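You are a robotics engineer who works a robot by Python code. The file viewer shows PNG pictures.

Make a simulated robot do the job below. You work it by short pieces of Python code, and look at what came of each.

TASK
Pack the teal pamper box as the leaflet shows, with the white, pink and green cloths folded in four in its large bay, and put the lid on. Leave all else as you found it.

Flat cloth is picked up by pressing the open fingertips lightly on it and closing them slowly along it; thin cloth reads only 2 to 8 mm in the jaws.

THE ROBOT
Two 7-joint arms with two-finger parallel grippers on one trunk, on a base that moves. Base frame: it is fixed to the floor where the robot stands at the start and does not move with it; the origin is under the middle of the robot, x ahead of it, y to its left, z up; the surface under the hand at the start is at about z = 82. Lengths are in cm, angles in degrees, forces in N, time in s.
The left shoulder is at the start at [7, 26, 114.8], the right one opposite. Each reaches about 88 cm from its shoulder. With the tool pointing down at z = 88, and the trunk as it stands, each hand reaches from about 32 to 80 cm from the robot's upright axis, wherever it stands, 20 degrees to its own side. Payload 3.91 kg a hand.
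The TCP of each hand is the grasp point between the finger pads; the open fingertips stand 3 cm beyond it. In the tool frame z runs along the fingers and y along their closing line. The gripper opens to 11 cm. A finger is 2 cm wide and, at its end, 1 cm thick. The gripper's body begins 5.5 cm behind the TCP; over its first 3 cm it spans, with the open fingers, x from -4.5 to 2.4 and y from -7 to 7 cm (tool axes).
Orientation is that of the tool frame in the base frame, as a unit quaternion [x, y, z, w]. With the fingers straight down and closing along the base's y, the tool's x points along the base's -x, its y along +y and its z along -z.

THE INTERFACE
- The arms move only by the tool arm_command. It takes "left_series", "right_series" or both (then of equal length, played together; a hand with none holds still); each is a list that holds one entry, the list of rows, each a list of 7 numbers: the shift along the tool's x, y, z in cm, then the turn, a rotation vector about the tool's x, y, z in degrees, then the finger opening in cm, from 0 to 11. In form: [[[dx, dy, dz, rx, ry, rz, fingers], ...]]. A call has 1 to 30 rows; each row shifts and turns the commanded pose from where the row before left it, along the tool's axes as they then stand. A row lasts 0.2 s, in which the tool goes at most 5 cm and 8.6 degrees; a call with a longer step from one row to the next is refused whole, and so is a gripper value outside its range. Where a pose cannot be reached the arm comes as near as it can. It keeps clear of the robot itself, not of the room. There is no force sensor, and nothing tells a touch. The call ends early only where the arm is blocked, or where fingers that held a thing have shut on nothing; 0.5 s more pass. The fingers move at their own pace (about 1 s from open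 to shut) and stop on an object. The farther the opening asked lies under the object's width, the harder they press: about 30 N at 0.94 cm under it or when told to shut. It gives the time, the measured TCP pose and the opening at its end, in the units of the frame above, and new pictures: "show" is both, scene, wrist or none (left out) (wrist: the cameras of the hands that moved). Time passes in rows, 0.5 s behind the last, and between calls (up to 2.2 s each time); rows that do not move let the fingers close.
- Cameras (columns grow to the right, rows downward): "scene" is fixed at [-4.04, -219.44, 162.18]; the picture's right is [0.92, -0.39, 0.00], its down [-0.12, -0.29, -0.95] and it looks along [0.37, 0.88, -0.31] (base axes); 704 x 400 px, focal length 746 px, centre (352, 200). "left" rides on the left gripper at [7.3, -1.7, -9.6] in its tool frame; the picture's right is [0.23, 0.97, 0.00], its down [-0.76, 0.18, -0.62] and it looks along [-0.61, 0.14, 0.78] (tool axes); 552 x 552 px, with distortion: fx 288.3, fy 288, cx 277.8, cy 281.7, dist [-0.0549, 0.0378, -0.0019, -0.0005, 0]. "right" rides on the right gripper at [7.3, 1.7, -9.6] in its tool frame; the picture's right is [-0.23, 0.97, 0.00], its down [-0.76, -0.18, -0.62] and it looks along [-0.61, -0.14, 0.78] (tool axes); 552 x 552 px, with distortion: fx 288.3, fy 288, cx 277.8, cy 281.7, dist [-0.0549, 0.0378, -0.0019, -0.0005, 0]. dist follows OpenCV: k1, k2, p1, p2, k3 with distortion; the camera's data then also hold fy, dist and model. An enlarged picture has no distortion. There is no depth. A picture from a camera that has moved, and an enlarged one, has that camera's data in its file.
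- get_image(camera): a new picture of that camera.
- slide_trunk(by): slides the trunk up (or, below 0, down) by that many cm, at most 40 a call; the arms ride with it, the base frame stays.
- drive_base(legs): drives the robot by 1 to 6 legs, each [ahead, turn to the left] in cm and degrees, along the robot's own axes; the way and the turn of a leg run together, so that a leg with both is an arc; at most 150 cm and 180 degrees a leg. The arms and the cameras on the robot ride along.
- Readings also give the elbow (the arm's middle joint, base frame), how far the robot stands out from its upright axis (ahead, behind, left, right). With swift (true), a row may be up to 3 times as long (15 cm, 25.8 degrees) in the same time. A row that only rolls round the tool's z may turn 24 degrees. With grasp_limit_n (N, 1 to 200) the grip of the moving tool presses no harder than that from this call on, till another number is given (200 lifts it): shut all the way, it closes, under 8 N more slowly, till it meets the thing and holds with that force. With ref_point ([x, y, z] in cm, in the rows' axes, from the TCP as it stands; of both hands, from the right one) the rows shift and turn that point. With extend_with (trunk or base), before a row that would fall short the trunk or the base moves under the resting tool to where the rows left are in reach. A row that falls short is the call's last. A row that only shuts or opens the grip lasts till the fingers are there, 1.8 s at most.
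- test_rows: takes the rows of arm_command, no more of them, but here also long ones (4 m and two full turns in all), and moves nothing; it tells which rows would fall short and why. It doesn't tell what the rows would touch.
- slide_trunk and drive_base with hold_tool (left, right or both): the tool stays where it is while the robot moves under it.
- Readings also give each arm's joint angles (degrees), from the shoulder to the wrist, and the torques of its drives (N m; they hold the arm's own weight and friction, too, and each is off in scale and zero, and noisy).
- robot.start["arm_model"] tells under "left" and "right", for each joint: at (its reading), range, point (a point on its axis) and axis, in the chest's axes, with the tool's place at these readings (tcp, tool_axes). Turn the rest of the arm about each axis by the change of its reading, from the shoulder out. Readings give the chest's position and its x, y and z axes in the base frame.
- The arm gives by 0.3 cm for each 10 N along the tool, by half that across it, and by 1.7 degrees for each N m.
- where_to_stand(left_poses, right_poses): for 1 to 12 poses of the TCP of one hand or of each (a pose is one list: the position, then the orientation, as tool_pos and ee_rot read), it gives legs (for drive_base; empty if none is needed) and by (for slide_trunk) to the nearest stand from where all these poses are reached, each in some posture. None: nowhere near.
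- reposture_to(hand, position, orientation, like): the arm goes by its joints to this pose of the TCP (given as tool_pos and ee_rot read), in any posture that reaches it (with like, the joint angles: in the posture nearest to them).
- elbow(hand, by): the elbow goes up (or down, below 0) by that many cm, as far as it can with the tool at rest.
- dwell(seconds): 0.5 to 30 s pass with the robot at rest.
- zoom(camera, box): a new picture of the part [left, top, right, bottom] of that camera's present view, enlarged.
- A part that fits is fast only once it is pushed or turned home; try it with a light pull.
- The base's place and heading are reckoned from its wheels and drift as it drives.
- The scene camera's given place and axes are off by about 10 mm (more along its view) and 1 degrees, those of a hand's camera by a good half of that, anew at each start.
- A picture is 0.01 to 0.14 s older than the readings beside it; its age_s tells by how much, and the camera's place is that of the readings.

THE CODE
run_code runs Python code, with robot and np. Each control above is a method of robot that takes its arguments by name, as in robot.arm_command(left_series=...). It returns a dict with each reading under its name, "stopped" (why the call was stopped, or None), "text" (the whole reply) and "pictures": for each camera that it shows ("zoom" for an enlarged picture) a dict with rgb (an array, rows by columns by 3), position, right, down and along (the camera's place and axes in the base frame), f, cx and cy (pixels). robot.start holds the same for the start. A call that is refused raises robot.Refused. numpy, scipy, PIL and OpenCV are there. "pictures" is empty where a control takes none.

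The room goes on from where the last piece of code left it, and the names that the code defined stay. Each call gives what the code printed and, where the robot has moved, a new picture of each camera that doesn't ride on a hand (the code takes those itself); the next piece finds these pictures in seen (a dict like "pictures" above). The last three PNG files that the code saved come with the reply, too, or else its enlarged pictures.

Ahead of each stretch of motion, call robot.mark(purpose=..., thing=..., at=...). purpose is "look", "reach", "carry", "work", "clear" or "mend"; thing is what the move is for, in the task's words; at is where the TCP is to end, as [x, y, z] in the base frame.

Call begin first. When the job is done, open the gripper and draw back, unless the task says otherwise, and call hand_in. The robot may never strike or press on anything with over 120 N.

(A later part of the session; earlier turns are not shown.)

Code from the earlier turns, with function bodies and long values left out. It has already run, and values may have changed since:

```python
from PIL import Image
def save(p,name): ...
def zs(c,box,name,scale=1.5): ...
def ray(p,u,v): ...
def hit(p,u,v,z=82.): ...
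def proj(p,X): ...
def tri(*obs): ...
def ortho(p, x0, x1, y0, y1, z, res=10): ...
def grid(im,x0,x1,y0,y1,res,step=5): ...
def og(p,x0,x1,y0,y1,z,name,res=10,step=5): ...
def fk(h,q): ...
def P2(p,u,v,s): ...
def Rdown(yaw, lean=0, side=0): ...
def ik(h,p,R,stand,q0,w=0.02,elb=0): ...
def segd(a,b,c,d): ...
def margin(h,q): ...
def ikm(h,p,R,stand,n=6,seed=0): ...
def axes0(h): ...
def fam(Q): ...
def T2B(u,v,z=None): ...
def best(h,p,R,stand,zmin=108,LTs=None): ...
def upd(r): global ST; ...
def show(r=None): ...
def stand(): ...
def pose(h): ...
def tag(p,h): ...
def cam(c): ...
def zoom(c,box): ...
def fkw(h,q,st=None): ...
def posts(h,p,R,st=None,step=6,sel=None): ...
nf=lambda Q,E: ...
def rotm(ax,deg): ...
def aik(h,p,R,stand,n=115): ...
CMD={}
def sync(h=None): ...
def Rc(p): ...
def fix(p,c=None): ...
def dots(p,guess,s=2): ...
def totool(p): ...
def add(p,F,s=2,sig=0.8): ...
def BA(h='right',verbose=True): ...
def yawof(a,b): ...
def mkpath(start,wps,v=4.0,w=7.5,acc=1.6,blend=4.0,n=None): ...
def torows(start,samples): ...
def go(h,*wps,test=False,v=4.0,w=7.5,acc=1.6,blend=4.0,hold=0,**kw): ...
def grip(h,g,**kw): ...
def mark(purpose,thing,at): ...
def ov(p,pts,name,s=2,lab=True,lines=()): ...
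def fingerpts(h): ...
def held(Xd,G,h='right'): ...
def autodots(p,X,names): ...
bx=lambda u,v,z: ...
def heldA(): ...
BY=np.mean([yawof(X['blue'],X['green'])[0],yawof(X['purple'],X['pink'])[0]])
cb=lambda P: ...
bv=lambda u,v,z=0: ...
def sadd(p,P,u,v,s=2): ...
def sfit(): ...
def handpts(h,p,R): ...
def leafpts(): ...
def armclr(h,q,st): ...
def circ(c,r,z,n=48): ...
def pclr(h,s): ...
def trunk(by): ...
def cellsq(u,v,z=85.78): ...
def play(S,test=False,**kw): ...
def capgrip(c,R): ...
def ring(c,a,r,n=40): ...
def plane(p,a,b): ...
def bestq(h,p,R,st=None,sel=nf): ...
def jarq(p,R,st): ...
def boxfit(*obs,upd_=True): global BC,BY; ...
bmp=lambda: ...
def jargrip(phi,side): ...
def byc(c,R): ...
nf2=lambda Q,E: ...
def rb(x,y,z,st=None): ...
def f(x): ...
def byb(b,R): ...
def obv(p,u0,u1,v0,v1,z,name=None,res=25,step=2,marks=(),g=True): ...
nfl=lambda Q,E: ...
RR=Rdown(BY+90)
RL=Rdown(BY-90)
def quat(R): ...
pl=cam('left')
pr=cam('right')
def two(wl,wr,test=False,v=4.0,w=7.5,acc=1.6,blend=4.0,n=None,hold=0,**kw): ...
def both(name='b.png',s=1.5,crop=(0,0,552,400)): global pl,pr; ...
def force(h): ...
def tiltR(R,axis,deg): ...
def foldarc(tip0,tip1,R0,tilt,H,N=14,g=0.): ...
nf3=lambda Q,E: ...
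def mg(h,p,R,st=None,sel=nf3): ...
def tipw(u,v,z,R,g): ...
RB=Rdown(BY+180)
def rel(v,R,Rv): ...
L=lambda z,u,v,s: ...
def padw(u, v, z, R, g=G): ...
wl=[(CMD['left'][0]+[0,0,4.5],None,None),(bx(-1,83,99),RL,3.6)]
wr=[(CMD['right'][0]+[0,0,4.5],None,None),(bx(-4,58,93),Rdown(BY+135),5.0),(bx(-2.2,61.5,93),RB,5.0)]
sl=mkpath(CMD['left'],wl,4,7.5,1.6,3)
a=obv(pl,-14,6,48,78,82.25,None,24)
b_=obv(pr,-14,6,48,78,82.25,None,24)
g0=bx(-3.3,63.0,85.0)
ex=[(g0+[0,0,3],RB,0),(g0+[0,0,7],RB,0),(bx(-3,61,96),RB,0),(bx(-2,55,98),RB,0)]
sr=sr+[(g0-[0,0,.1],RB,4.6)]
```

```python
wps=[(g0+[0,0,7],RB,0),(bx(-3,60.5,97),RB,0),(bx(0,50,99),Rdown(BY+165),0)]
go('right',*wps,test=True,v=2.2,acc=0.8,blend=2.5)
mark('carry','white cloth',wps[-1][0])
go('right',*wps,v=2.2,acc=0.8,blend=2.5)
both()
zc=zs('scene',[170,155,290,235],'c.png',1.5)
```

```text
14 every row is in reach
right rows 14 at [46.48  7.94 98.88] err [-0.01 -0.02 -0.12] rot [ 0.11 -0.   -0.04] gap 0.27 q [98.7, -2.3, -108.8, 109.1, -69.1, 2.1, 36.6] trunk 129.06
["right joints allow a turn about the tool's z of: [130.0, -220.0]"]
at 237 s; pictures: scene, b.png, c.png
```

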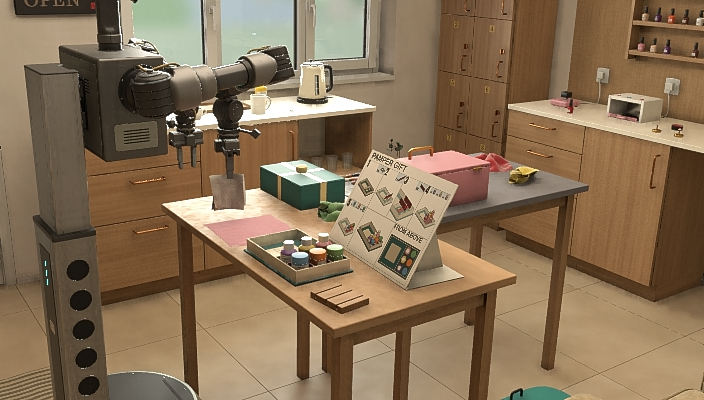

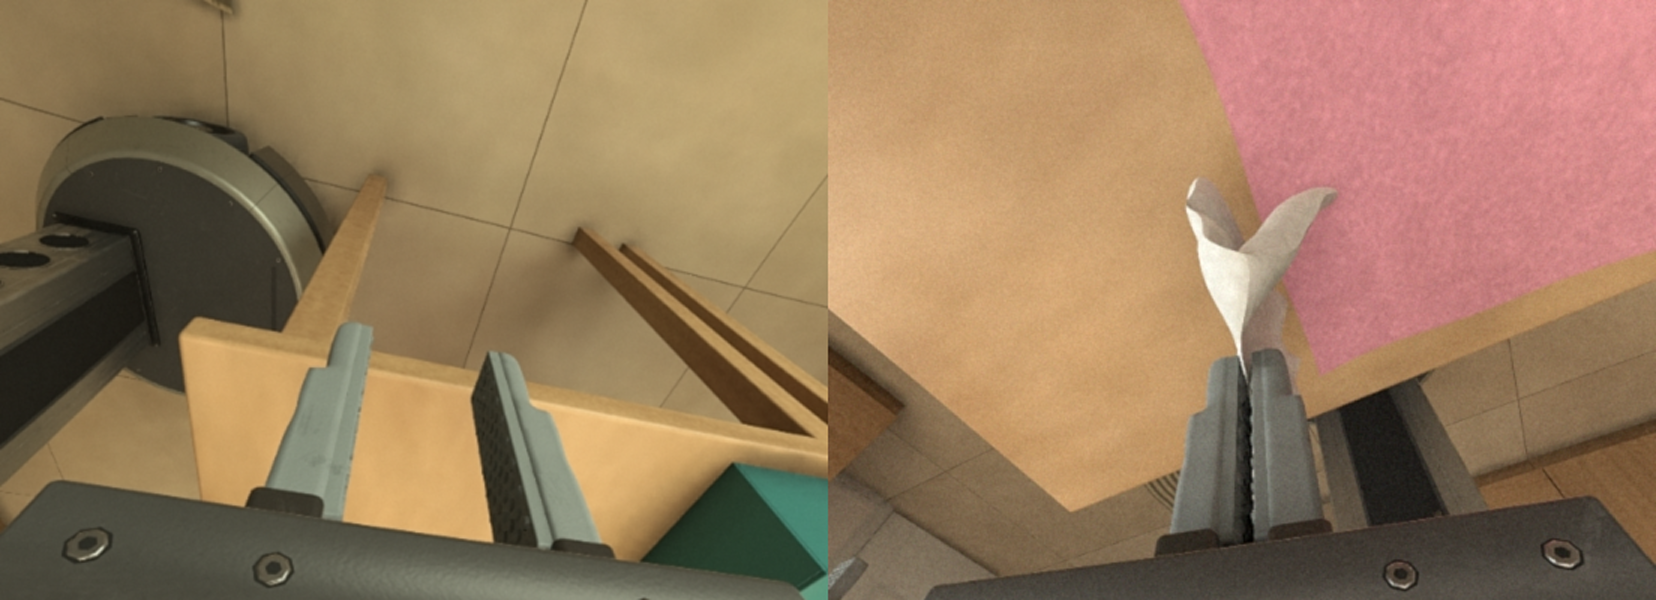

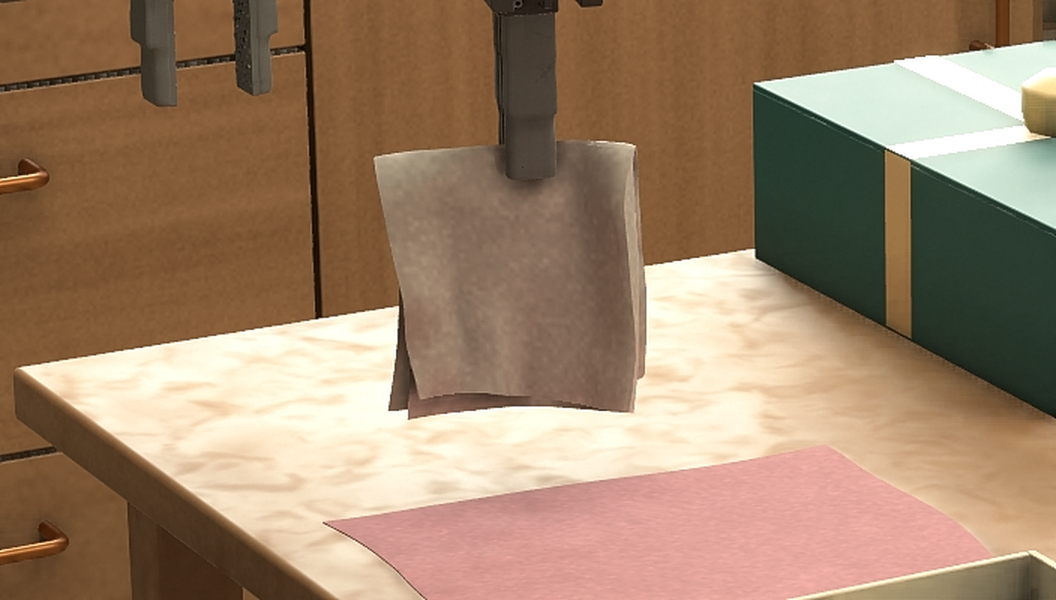

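```python
AXN=np.cross([0,0,1.],bv(-1,0,0))
def laypath(v,zend,uend=-4.0,tilt=35,first=()):
    T=lambda t:tiltR(RR,AXN,t)
    w1=list(first)+[tipw(12.5,v+9,95,Rdown(BY+100),0),tipw(12.5,v,93.3,RR,0),tipw(7,v,92.3,T(4),0)]
    w2=[tipw(3.3,v,90,T(12),0),tipw(0.3,v,87.2+(zend-83.7)*.6,T(21),0),tipw(uend+1.8,v,zend+1.2,T(tilt-6),0),tipw(uend,v,zend,T(tilt),0)]
    return w1,w2
w1,w2=laypath(13.25,83.7)
sA=mkpath(CMD['right'],w1+w2,2.6,7.5,0.9,2.5)
print(len(sA),pclr('right',sA)); print([cb(p+3*R[:,2]).round(1).tolist() for p,R,g in sA])
play({'right':list(sA)},True)
```

```text
27 7.388764299475277
[[0.2, 49.5, 96.0], [0.8, 48.3, 95.9], [1.7, 46.2, 95.9], [2.7, 43.9, 95.8], [3.8, 41.6, 95.7], [4.8, 39.4, 95.6], [5.8, 37.1, 95.5], [6.9, 34.8, 95.5], [7.9, 32.5, 95.4], [8.9, 30.2, 95.3], [9.9, 27.9, 95.2], [11.0, 25.7, 95.1], [11.9, 23.4, 95.0], [12.4, 21.0, 94.7], [12.5, 18.5, 94.3], [12.5, 16.1, 93.8], [12.0, 14.1, 93.4], [10.5, 13.3, 92.9], [8.1, 13.3, 92.4], [6.0, 13.3, 91.6], [4.0, 13.3, 90.4], [2.2, 13.3, 89.0], [0.6, 13.3, 87.4], [-1.1, 13.3, 85.9], [-2.6, 13.3, 84.6], [-3.6, 13.3, 83.9], [-4.0, 13.2, 83.7]]
27 every row is in reach
at 237 s; pictures: scene
```

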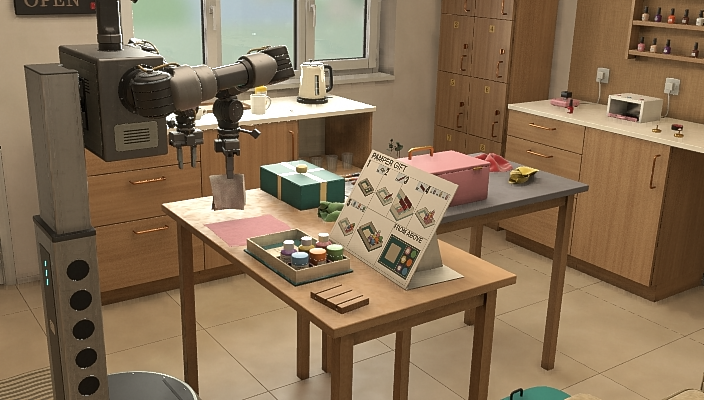

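```python
def laypath(v,zend,uend=-4.0,tilt=35,first=()):
    T=lambda t:tiltR(RR,AXN,t)
    w1=list(first)+[tipw(12.5,v+11,96.2,Rdown(BY+103),0),tipw(13,v,93.4,RR,0),tipw(7,v,92.3,T(4),0),tipw(3.3,v,90,T(12),0)]
    w2=[tipw(0.3,v,87.2+(zend-83.7)*.6,T(21),0),tipw(uend+1.8,v,zend+1.2,T(tilt-6),0),tipw(uend,v,zend,T(tilt),0)]
    return w1,w2
w1,w2=laypath(13.25,83.7)
mark('carry','white cloth',w2[-1][0])
go('right',*w1,v=2.6,acc=0.9,blend=2.5)
pr=cam('right'); Image.fromarray(pr['rgb']).resize((1104,1104),Image.LANCZOS).crop((0,0,1104,800)).save('b.png')
zc=zs('scene',[235,200,365,280],'c.png',1.5)
```

```text
right rows 23 at [ 57.85 -27.06  92.82] err [-0.14 -0.01 -0.11] rot [ 0.17 -0.08  0.05] gap 0.27 q [93.1, 58.3, -119.9, 125.2, -60.6, -24.8, 62.9] trunk 129.01
["right joints allow a turn about the tool's z of: [110.0, -230.0]"]
at 242 s; pictures: scene, b.png, c.png
```

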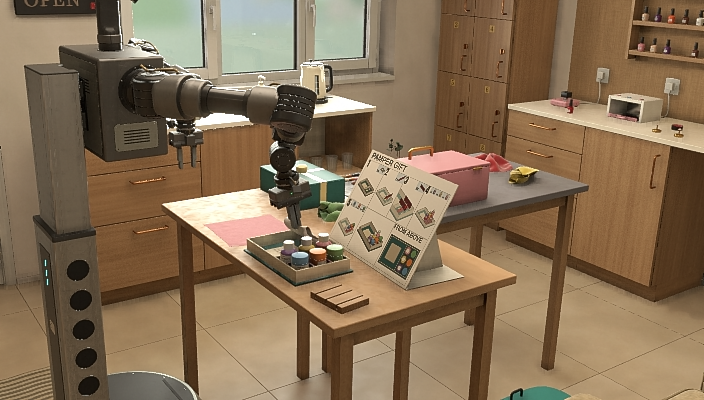

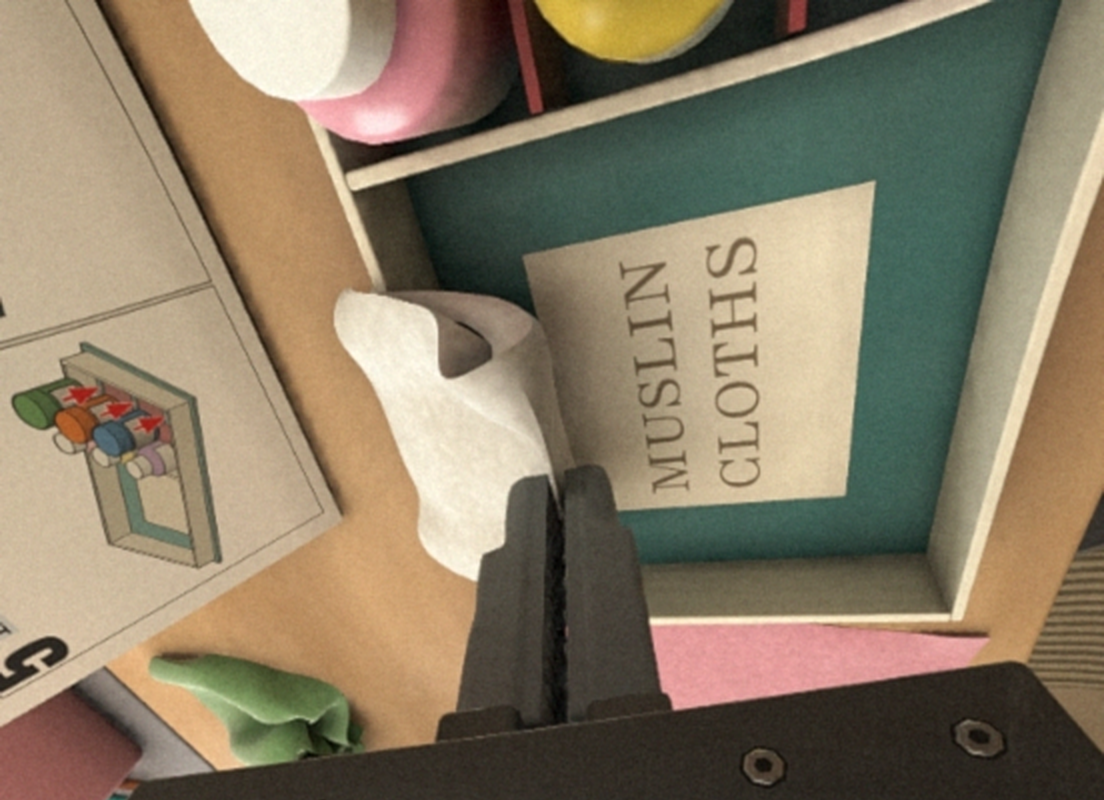

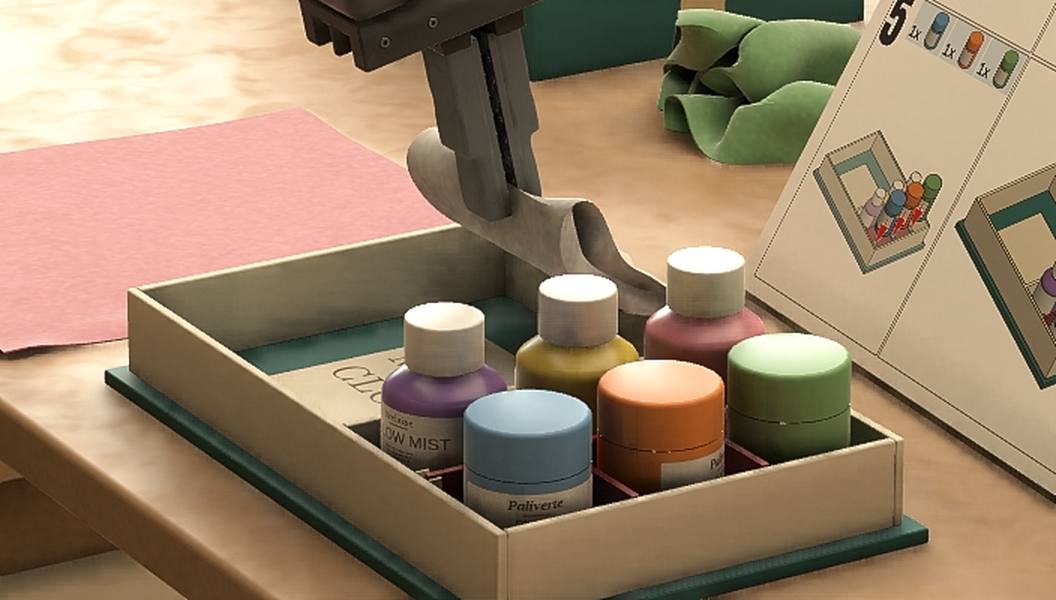

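```python
w1,w2=laypath(13.0,83.7)
mark('carry','white cloth',w2[-1][0])
go('right',*w2,v=1.8,acc=0.8,blend=2.5)
pr=cam('right'); Image.fromarray(pr['rgb']).resize((1104,1104),Image.LANCZOS).crop((0,0,1104,800)).save('b.png')
zc=zs('scene',[235,200,365,280],'c.png',1.5)
```

```text
right rows 9 at [ 49.89 -29.39  86.2 ] err [-0.01 -0.06  0.04] rot [-0.02 -0.25 -0.06] gap 0.27 q [43.8, 72.5, -113.8, 133.9, 28.4, -59.5, -16.5] trunk 129.02
["right joints allow a turn about the tool's z of: [190.0, -150.0]"]
at 245 s; pictures: scene, b.png, c.png
```

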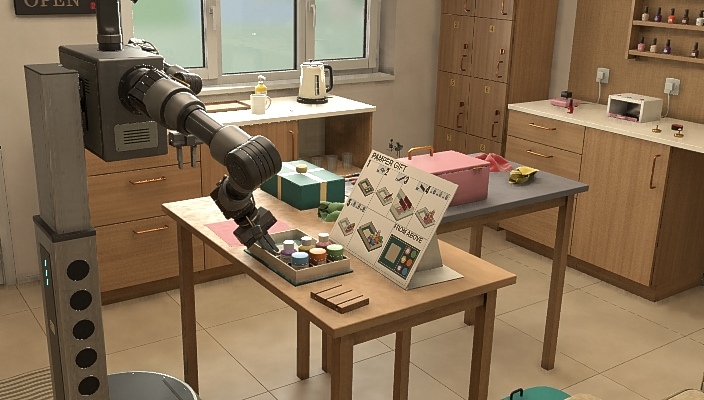

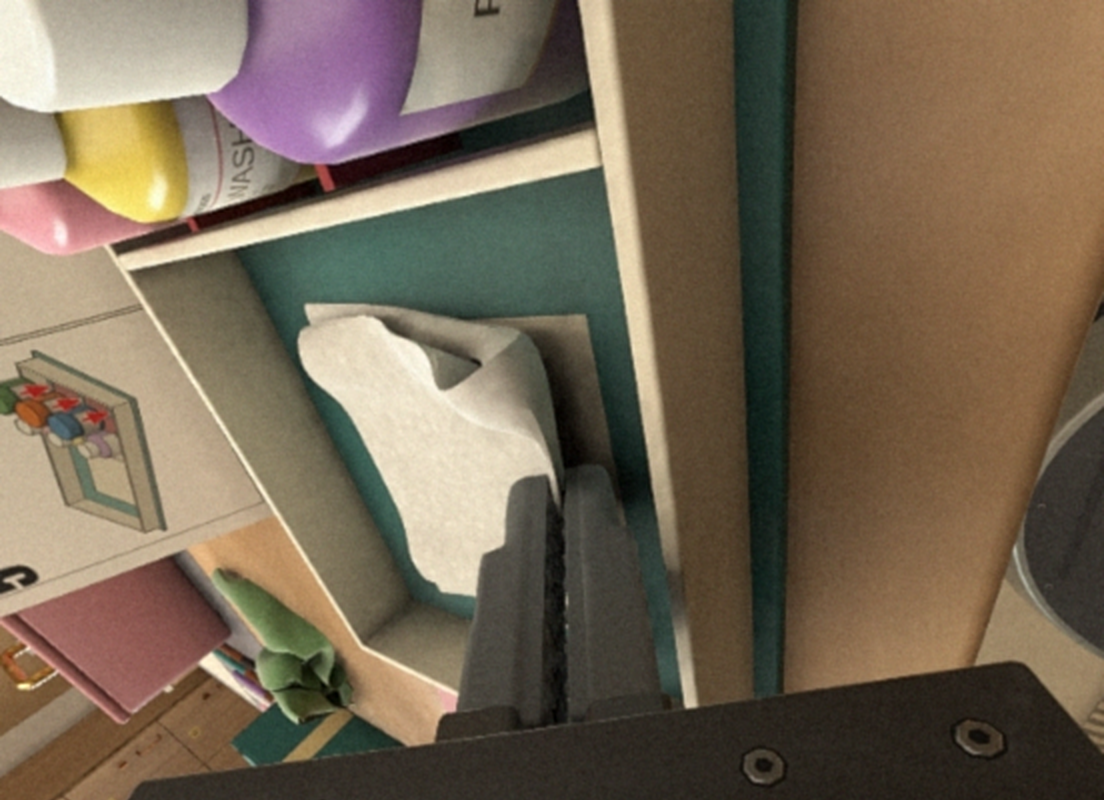

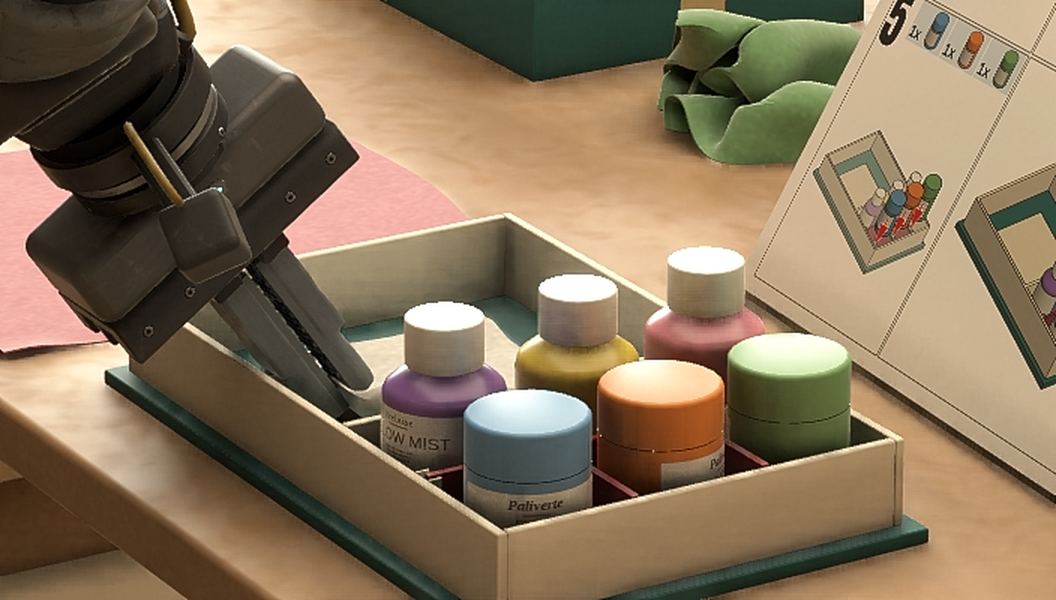

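```python
def bayrelease(g=2.0):
    p,R,_=CMD['right']; y=R[:,1]*np.sign(R[2,1]); z=R[:,2]
    return [(p+y*g*.25,R,g*.6),(p+y*g*.45,R,g),(p+y*g*.5,R,g),(p+y*g*.5-z*1.0,R,g),(p+y*g*.5-z*2.6,R,g)]
sr=bayrelease()
sr+=mkpath(sr[-1],[(sr[-1][0]+[0,0,4],tiltR(RR,AXN,24),2.5),(bx(-2,13,97),Rdown(BY+92),3.6)],3.5,7,2.0,2)
sl=mkpath(CMD['left'],[(bx(1.4,47,95),Rdown(BY-86),3.6)],4,7.5,1.6,3,len(sr))
play({'left':list(sl),'right':list(sr)},True)
mark('clear','white cloth',sr[-1][0])
play({'left':list(sl),'right':list(sr)})
both(crop=(0,0,552,400))
a=obv(pl,-14,16,22,52,82.05,None,24); b_=obv(pr,-14,16,4,52,82.05,None,24)
Image.fromarray(np.hstack([a,b_])).save('a.png')
zc=zs('scene',[235,210,345,275],'c.png',1.5)
```

```text
12 every row is in reach
left rows 12 at [48.66  5.45 95.09] err [0.08 0.06 0.09] rot [-0.09  0.07  0.13] gap 3.59 q [91.2, -5.7, -107.7, 98.3, -72.0, -1.3, 106.4] trunk 129.15
right rows 12 at [ 53.4  -28.45  96.99] err [-0.11 -0.02 -0.01] rot [ 0.07  0.09 -0.  ] gap 3.47 q [103.5, 57.9, -123.9, 130.4, -68.1, -8.6, 68.1] trunk 129.15
["left joints allow a turn about the tool's z of: [290.0, -60.0]", "right joints allow a turn about the tool's z of: [100.0, -240.0]"]
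at 248 s; pictures: scene, b.png, a.png, c.png
```

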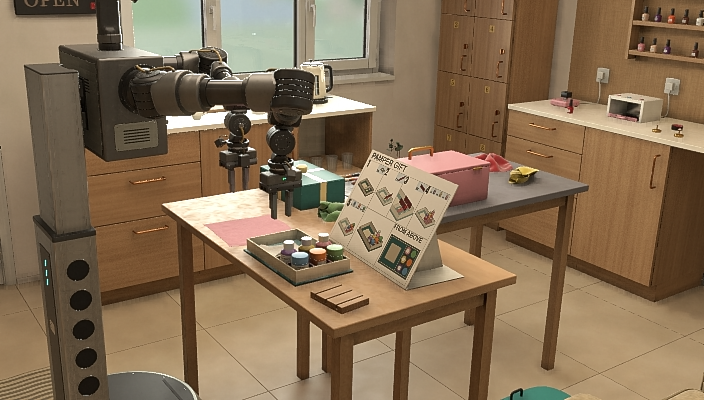

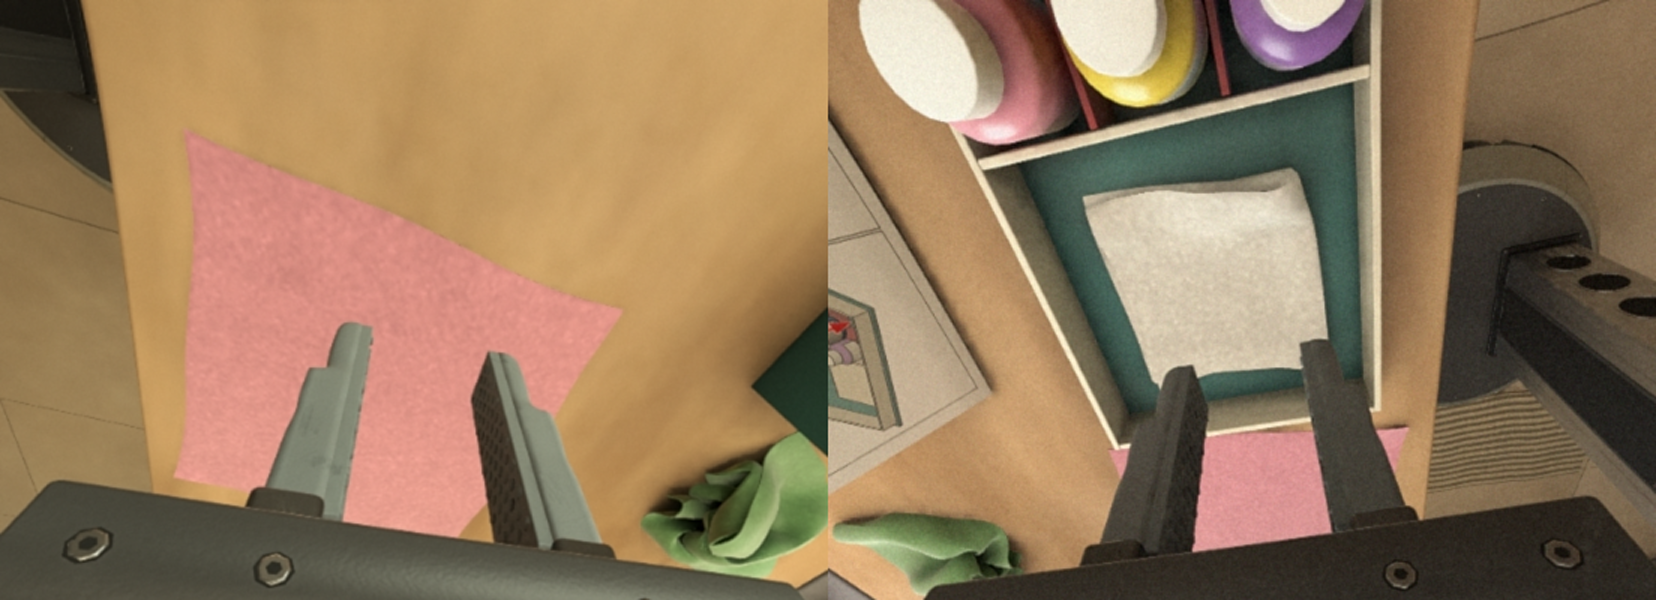

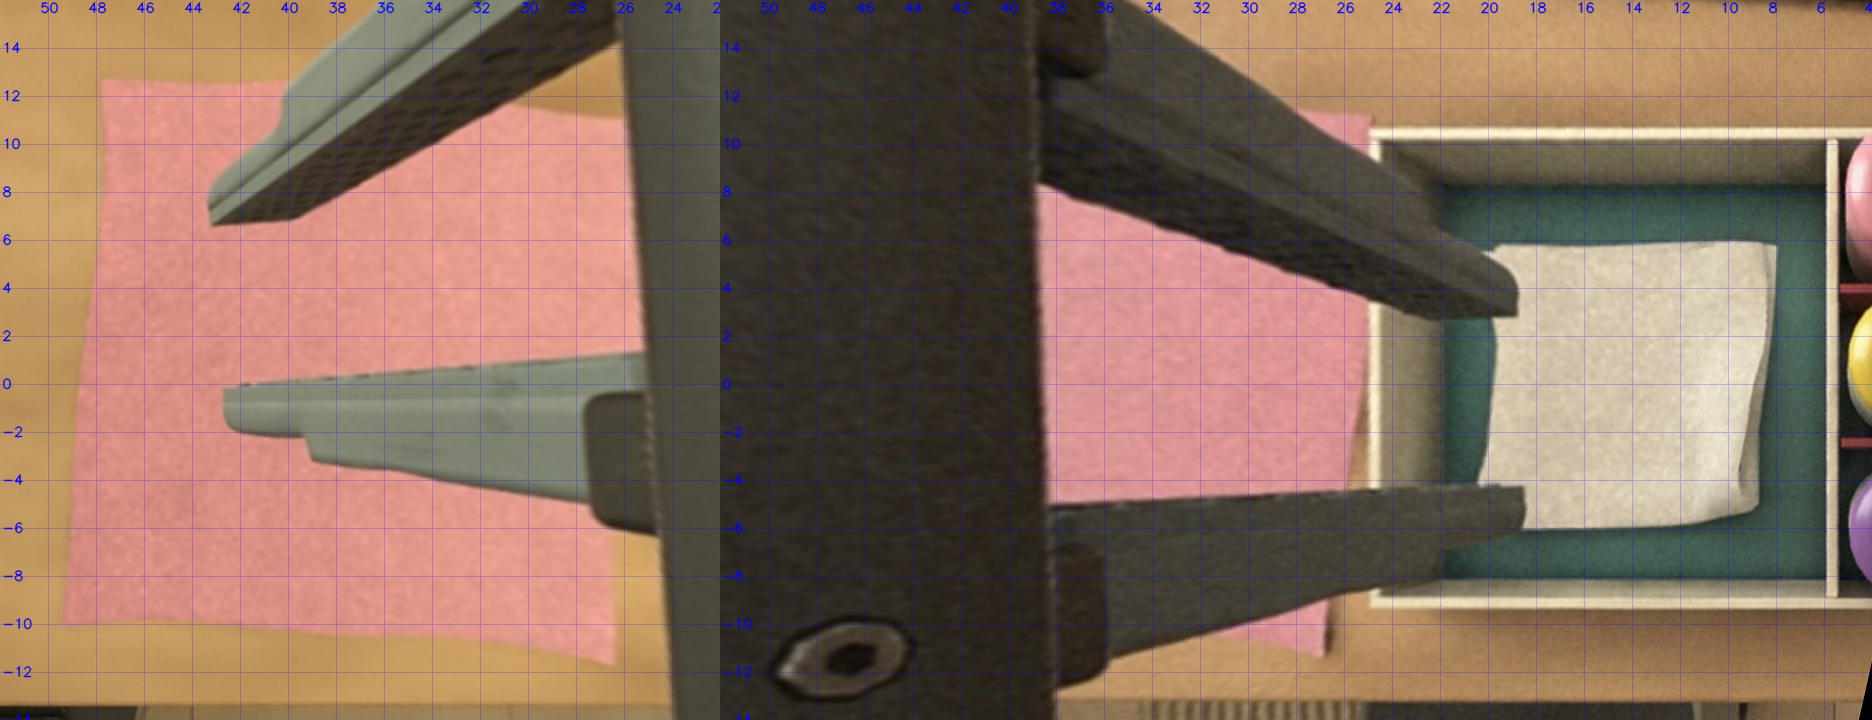

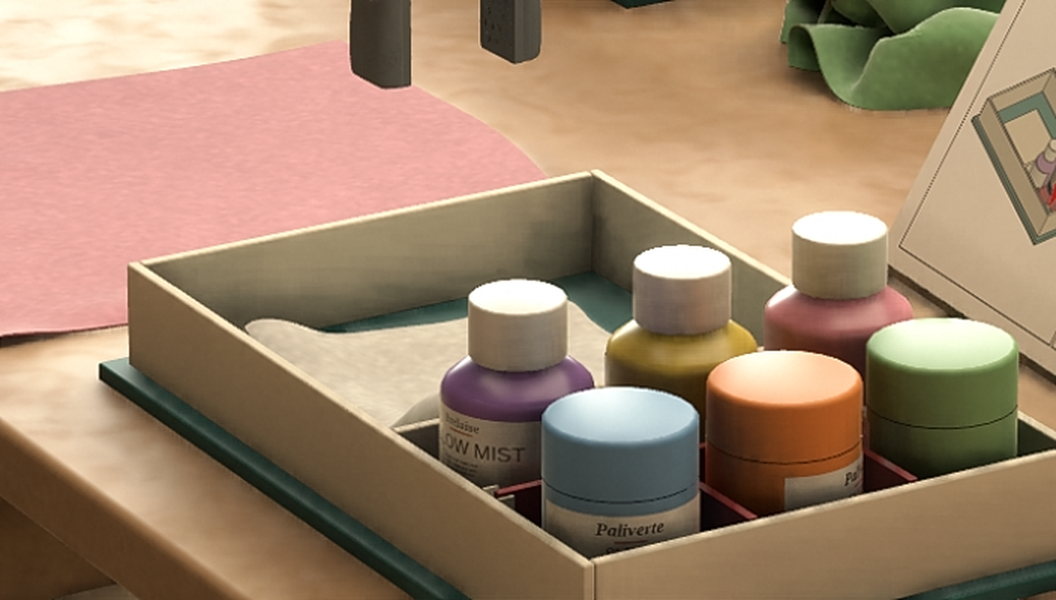

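```python
def frame(ang): return bv(np.cos(np.radians(ang)),np.sin(np.radians(ang)),0)
def hangfold(tip0,R,d,tilt=15,shift=5.5,Lh=9.6):
    """lift by the middle, swing out along d, lay down against d; fingertip waypoints"""
    ax=np.cross([0,0,1.],-d); W_=[]
    for a,z,t in ((0,4.0,0),(0.5,8.0,0),(shift*.45,Lh+1.4,0),(shift,Lh+1.3,0)):
        Rk=tiltR(R,ax,t); W_.append((tip0+d*a+[0,0,z]-3*Rk[:,2],Rk,0))
    W2=[]
    for a,z,t in ((-2,Lh-.1,.1),(-4.5,Lh-1.6,.25),(-7,Lh-4.1,.5),(-9.3,2.8,.8),(-11.4,1.1,1)):
        Rk=tiltR(R,ax,t*tilt); W2.append((tip0+d*(shift+a)+[0,0,z]-3*Rk[:,2],Rk,0))
    return W_,W2
ang=-3.7; d=frame(ang); RLp=Rdown(BY-90+ang); RRp=Rdown(BY+90+ang)
tL=bx(1.2,46.0,82.1); tR=bx(0.15,28.0,82.1); gL=tL+[0,0,2.78]; gR=tR+[0,0,2.78]
wl=[(gL+[0,0,4],RLp,3.6),(gL+[0,0,.8],RLp,3.6)]; wr=[(bx(-.5,25,95),RRp,3.6),(gR+[0,0,4],RRp,3.6),(gR+[0,0,.8],RRp,3.6)]
N=len(mkpath(CMD['right'],wr,3.5,7.5,1.2,3))
sl=mkpath(CMD['left'],wl,3.5,7.5,1.2,3,N); sr=mkpath(CMD['right'],wr,3.5,7.5,1.2,3,N)
for dz in (.45,.2,0): sl.append((gL+[0,0,dz],RLp,3.6)); sr.append((gR+[0,0,dz],RRp,3.6))
aL,bL=hangfold(tL,RLp,d); aR,bR=hangfold(tR,RRp,d)
print([cb(x[0]).round(1).tolist() for x in sr])
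play({'left':sl+aL+bL,'right':sr+aR+bR},True)
```

```text
[[-1.9, 13.6, 96.9], [-1.7, 15.3, 96.6], [-1.4, 17.9, 96.2], [-1.0, 20.9, 95.7], [-0.6, 23.8, 95.0], [-0.3, 25.8, 93.2], [-0.0, 27.2, 90.5], [0.1, 28.0, 88.0], [0.2, 28.0, 86.3], [0.2, 28.0, 85.7], [0.2, 28.0, 85.3], [0.2, 28.0, 85.1], [0.2, 28.0, 84.9]]
22 every row is in reach
at 248 s; pictures: scene
```

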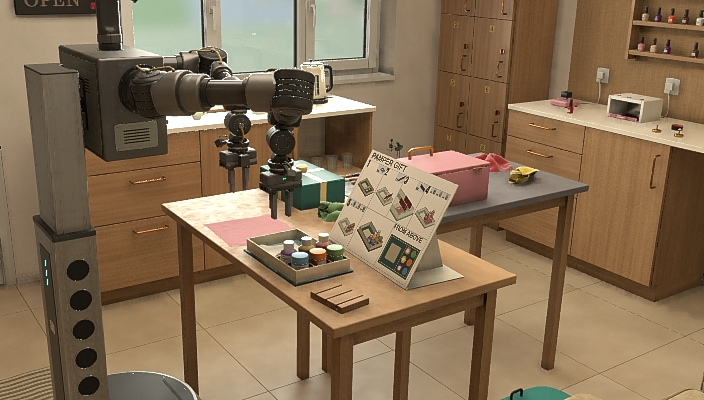

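```python
mark('reach','pink cloth',gR)
play({'left':list(sl),'right':list(sr)})
ok=all(pose(h)[0][2]-CMD[h][0][2]>0.12 for h in ('left','right'))
if ok:
    mark('work','pink cloth',gR)
    gs=[3.15,2.7,2.25,1.8,1.35,0.9,0.45,0.0,0.0]
    play({'left':[(gL+[0,0,.03],RLp,g) for g in gs],'right':[(gR+[0,0,.03],RRp,g) for g in gs]})
both()
zc=zs('scene',[185,185,315,265],'c.png',1.5)
```

```text
left rows 13 at [48.73  4.42 85.12] err [0.1  0.05 0.24] rot [-0.16 -0.01  0.08] gap 3.59 q [81.1, -9.5, -116.8, 86.6, -64.1, -7.3, 91.6] trunk 129.24
right rows 13 at [ 51.92 -13.37  85.12] err [-0.05 -0.02  0.24] rot [ 0.01 -0.16  0.08] gap 3.48 q [83.6, 29.0, -122.8, 115.0, -58.8, -19.6, 87.1] trunk 129.24
["left joints allow a turn about the tool's z of: [280.0, -90.0]", "right joints allow a turn about the tool's z of: [80.0, -260.0]"]
left rows 9 at [48.71  4.39 85.12] err [0.08 0.02 0.21] rot [-0.38 -0.28  0.08] gap 0.2 q [81.1, -9.3, -116.6, 86.9, -64.1, -7.7, 91.6] trunk 129.21
right rows 9 at [ 51.88 -13.29  85.11] err [-0.09  0.06  0.2 ] rot [-0.15 -0.18  0.08] gap 0.2 q [83.6, 28.7, -122.8, 115.0, -59.1, -19.6, 87.5] trunk 129.21
["left joints allow a turn about the tool's z of: [280.0, -90.0]", "right joints allow a turn about the tool's z of: [80.0, -260.0]"]
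at 264 s; pictures: scene, b.png, c.png
```

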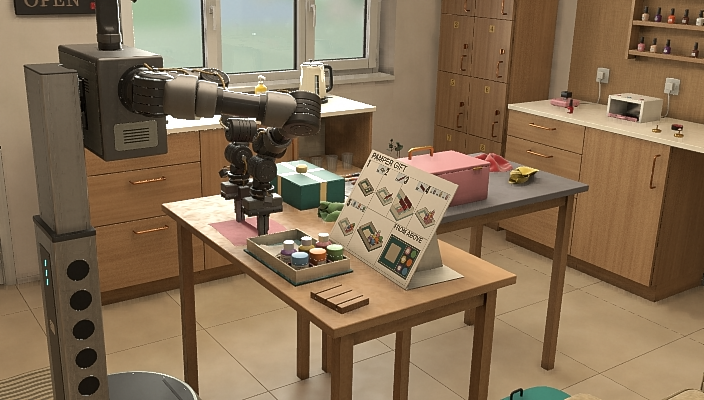

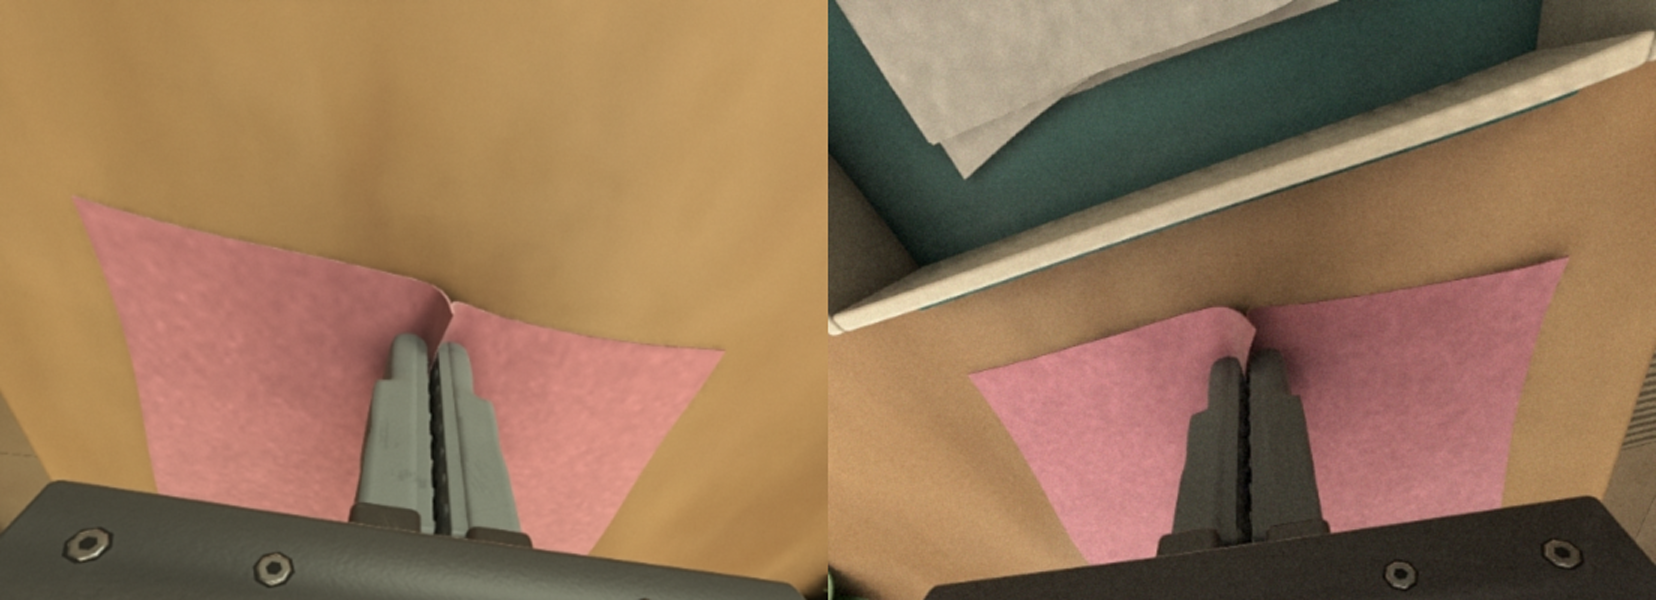

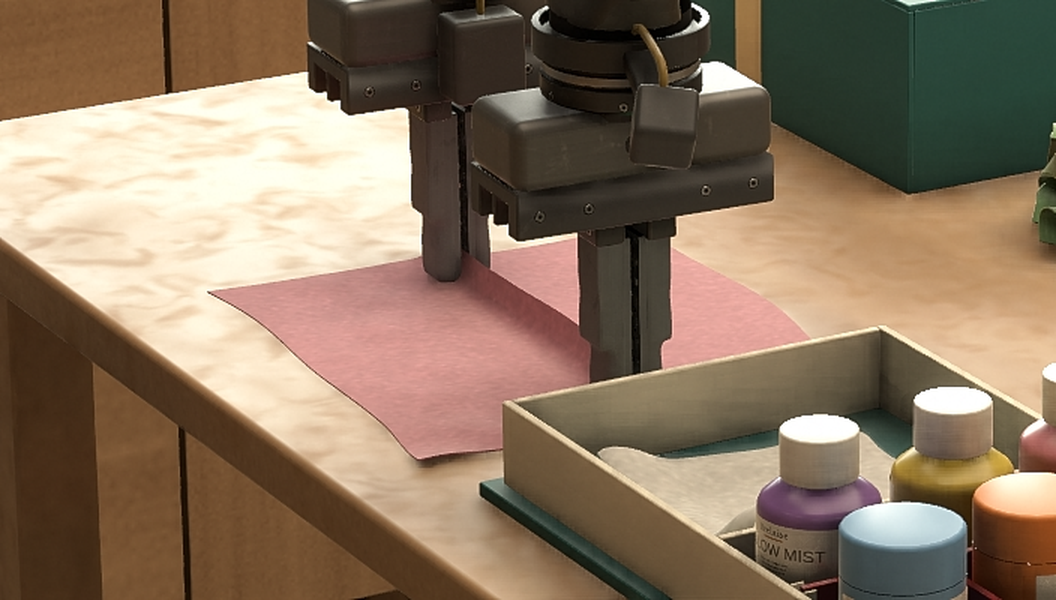

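```python
mark('work','pink cloth',aR[-1][0])
two(aL,aR,v=2.0,acc=0.8,blend=2)
both()
zc=zs('scene',[185,175,315,255],'c.png',1.5)
```

```text
left rows 10 at [54.19  5.43 96.09] err [0.15 0.08 0.09] rot [-0.4  -0.12  0.08] gap 0.2 q [93.3, -7.9, -109.7, 85.5, -69.8, 4.7, 88.8] trunk 129.31
right rows 10 at [ 57.31 -12.36  95.95] err [-0.07  0.01 -0.05] rot [-0.16 -0.01  0.08] gap 0.2 q [97.7, 30.7, -117.7, 115.8, -65.8, -4.1, 87.4] trunk 129.31
["left joints allow a turn about the tool's z of: [220.0, -80.0]", "right joints allow a turn about the tool's z of: [80.0, -260.0]"]
at 267 s; pictures: scene, b.png, c.png
```

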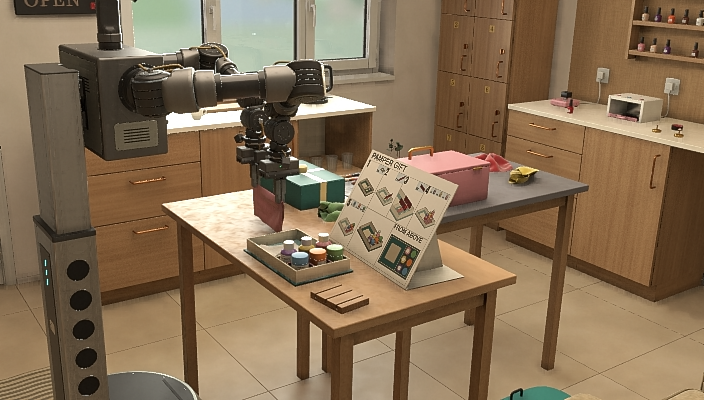

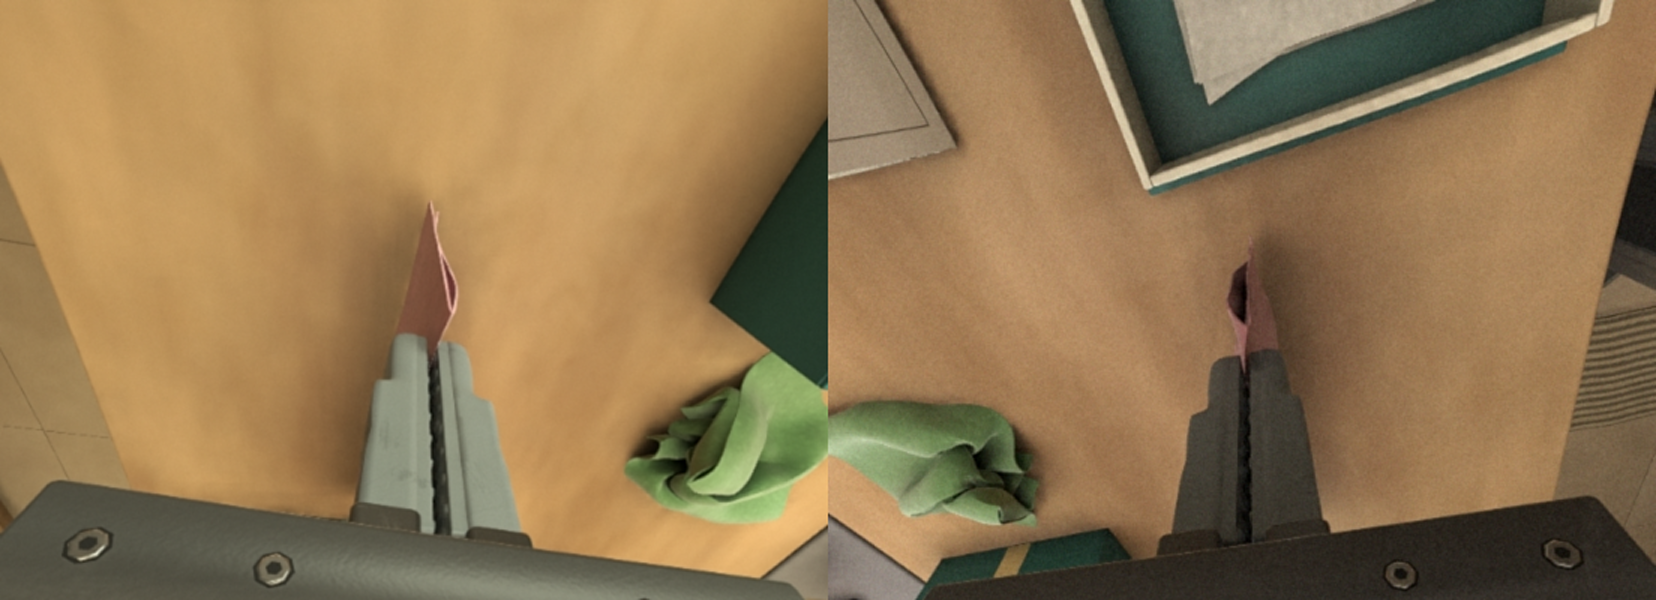

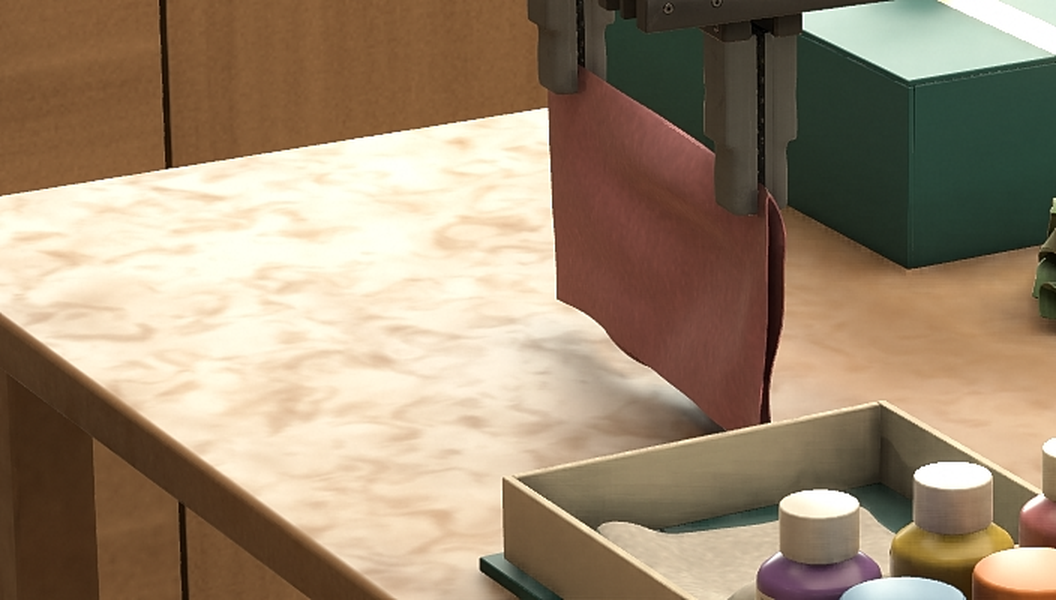

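```python
aL,bL=hangfold(tL,RLp,d,tilt=20); aR,bR=hangfold(tR,RRp,d,tilt=20)
two(bL,bR,v=1.8,acc=0.7,blend=2,test=True)
mark('work','pink cloth',bR[-1][0])
two(bL,bR,v=1.8,acc=0.7,blend=2)
both()
zc=zs('scene',[185,185,315,265],'c.png',1.5)
```

```text
12 every row is in reach
left rows 12 at [41.97  3.15 86.08] err [0.16 0.02 0.06] rot [ 0.08 -0.2   0.08] gap 0.2 q [81.2, -19.0, -123.7, 108.4, -75.3, -34.2, 126.2] trunk 129.23
right rows 12 at [ 45.08 -14.6   85.94] err [-0.07 -0.01 -0.08] rot [ 0.09 -0.19 -0.  ] gap 0.2 q [81.6, 9.5, -139.8, 136.0, -74.6, -56.7, 136.8] trunk 129.23
["left joints allow a turn about the tool's z of: [300.0, -40.0]", "right joints allow a turn about the tool's z of: [30.0, -310.0]"]
at 270 s; pictures: scene, b.png, c.png
```

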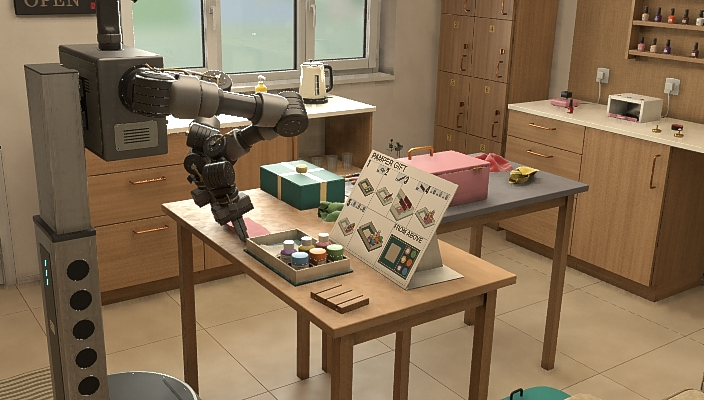

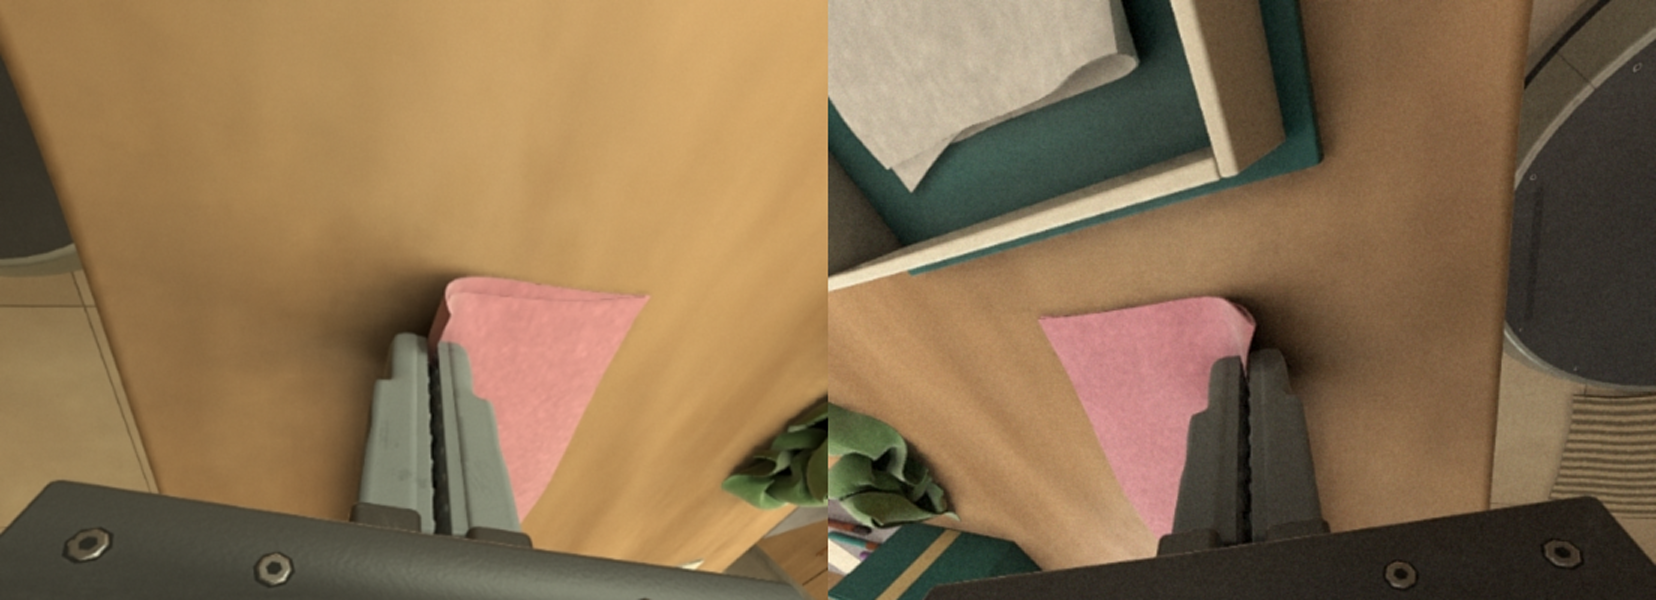

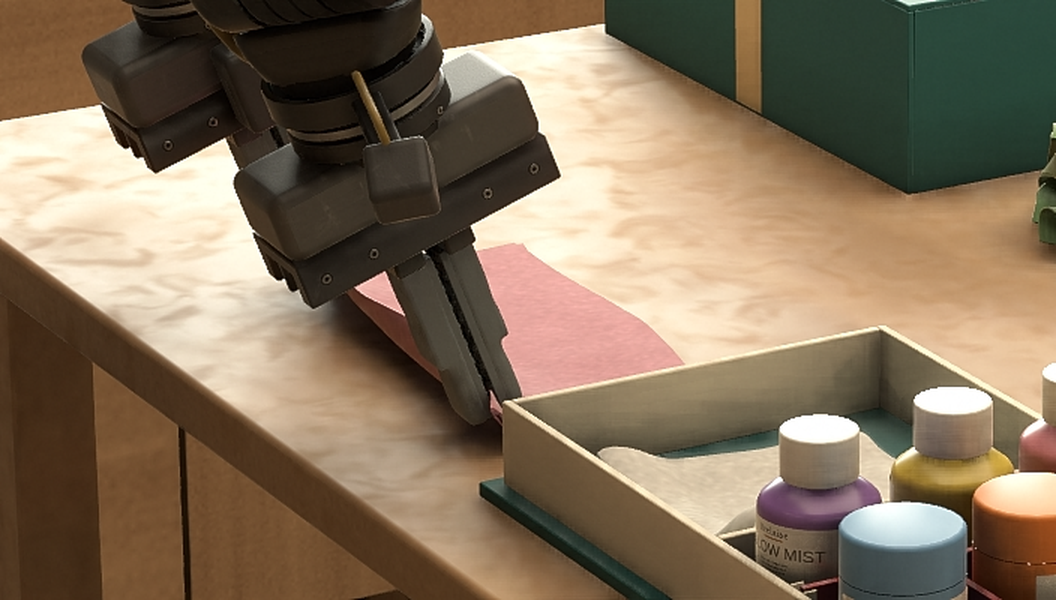

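```python
def sweeprel(tip0,R,d,a0=-5.9,t0=20):
    ax=np.cross([0,0,1.],-d); out=[]
    for a,z,t,g in ((0,1.2,1,1.6),(-.1,1.35,.95,3.2),(-.6,1.35,.8,3.6),(-1.6,1.25,.6,3.6),(-2.7,1.15,.4,3.6),(-3.5,1.3,.25,3.6),(-3.8,2.4,.15,3.6)):
        Rk=tiltR(R,ax,t*t0); out.append((tip0+d*(a0+a)+[0,0,z]-3*Rk[:,2],Rk,g))
    return out
sl=sweeprel(tL,RLp,d); sr=sweeprel(tR,RRp,d); RBp=Rdown(BY+180+ang)
wl=[(sl[-1][0]+[0,0,4]+bv(1,2,0),RLp,3.6),(bx(4,64,99),RL,3.6)]
wr=[(sr[-1][0]+[0,0,4]+bv(1,0,0),Rdown(BY+95),3.6),(bx(-1.5,36.5,93),RBp,4.6)]
N=len(mkpath(sr[-1],wr,4,8,2.5,3))+1
a_=mkpath(sl[-1],wl,4,8,2.5,3); a_+=[a_[-1]]*(N-len(a_)); sl+=a_; sr+=mkpath(sr[-1],wr,4,8,2.5,3,N)
play({'left':list(sl),'right':list(sr)},True)
```

```text
21 every row is in reach
at 270 s; pictures: scene
```

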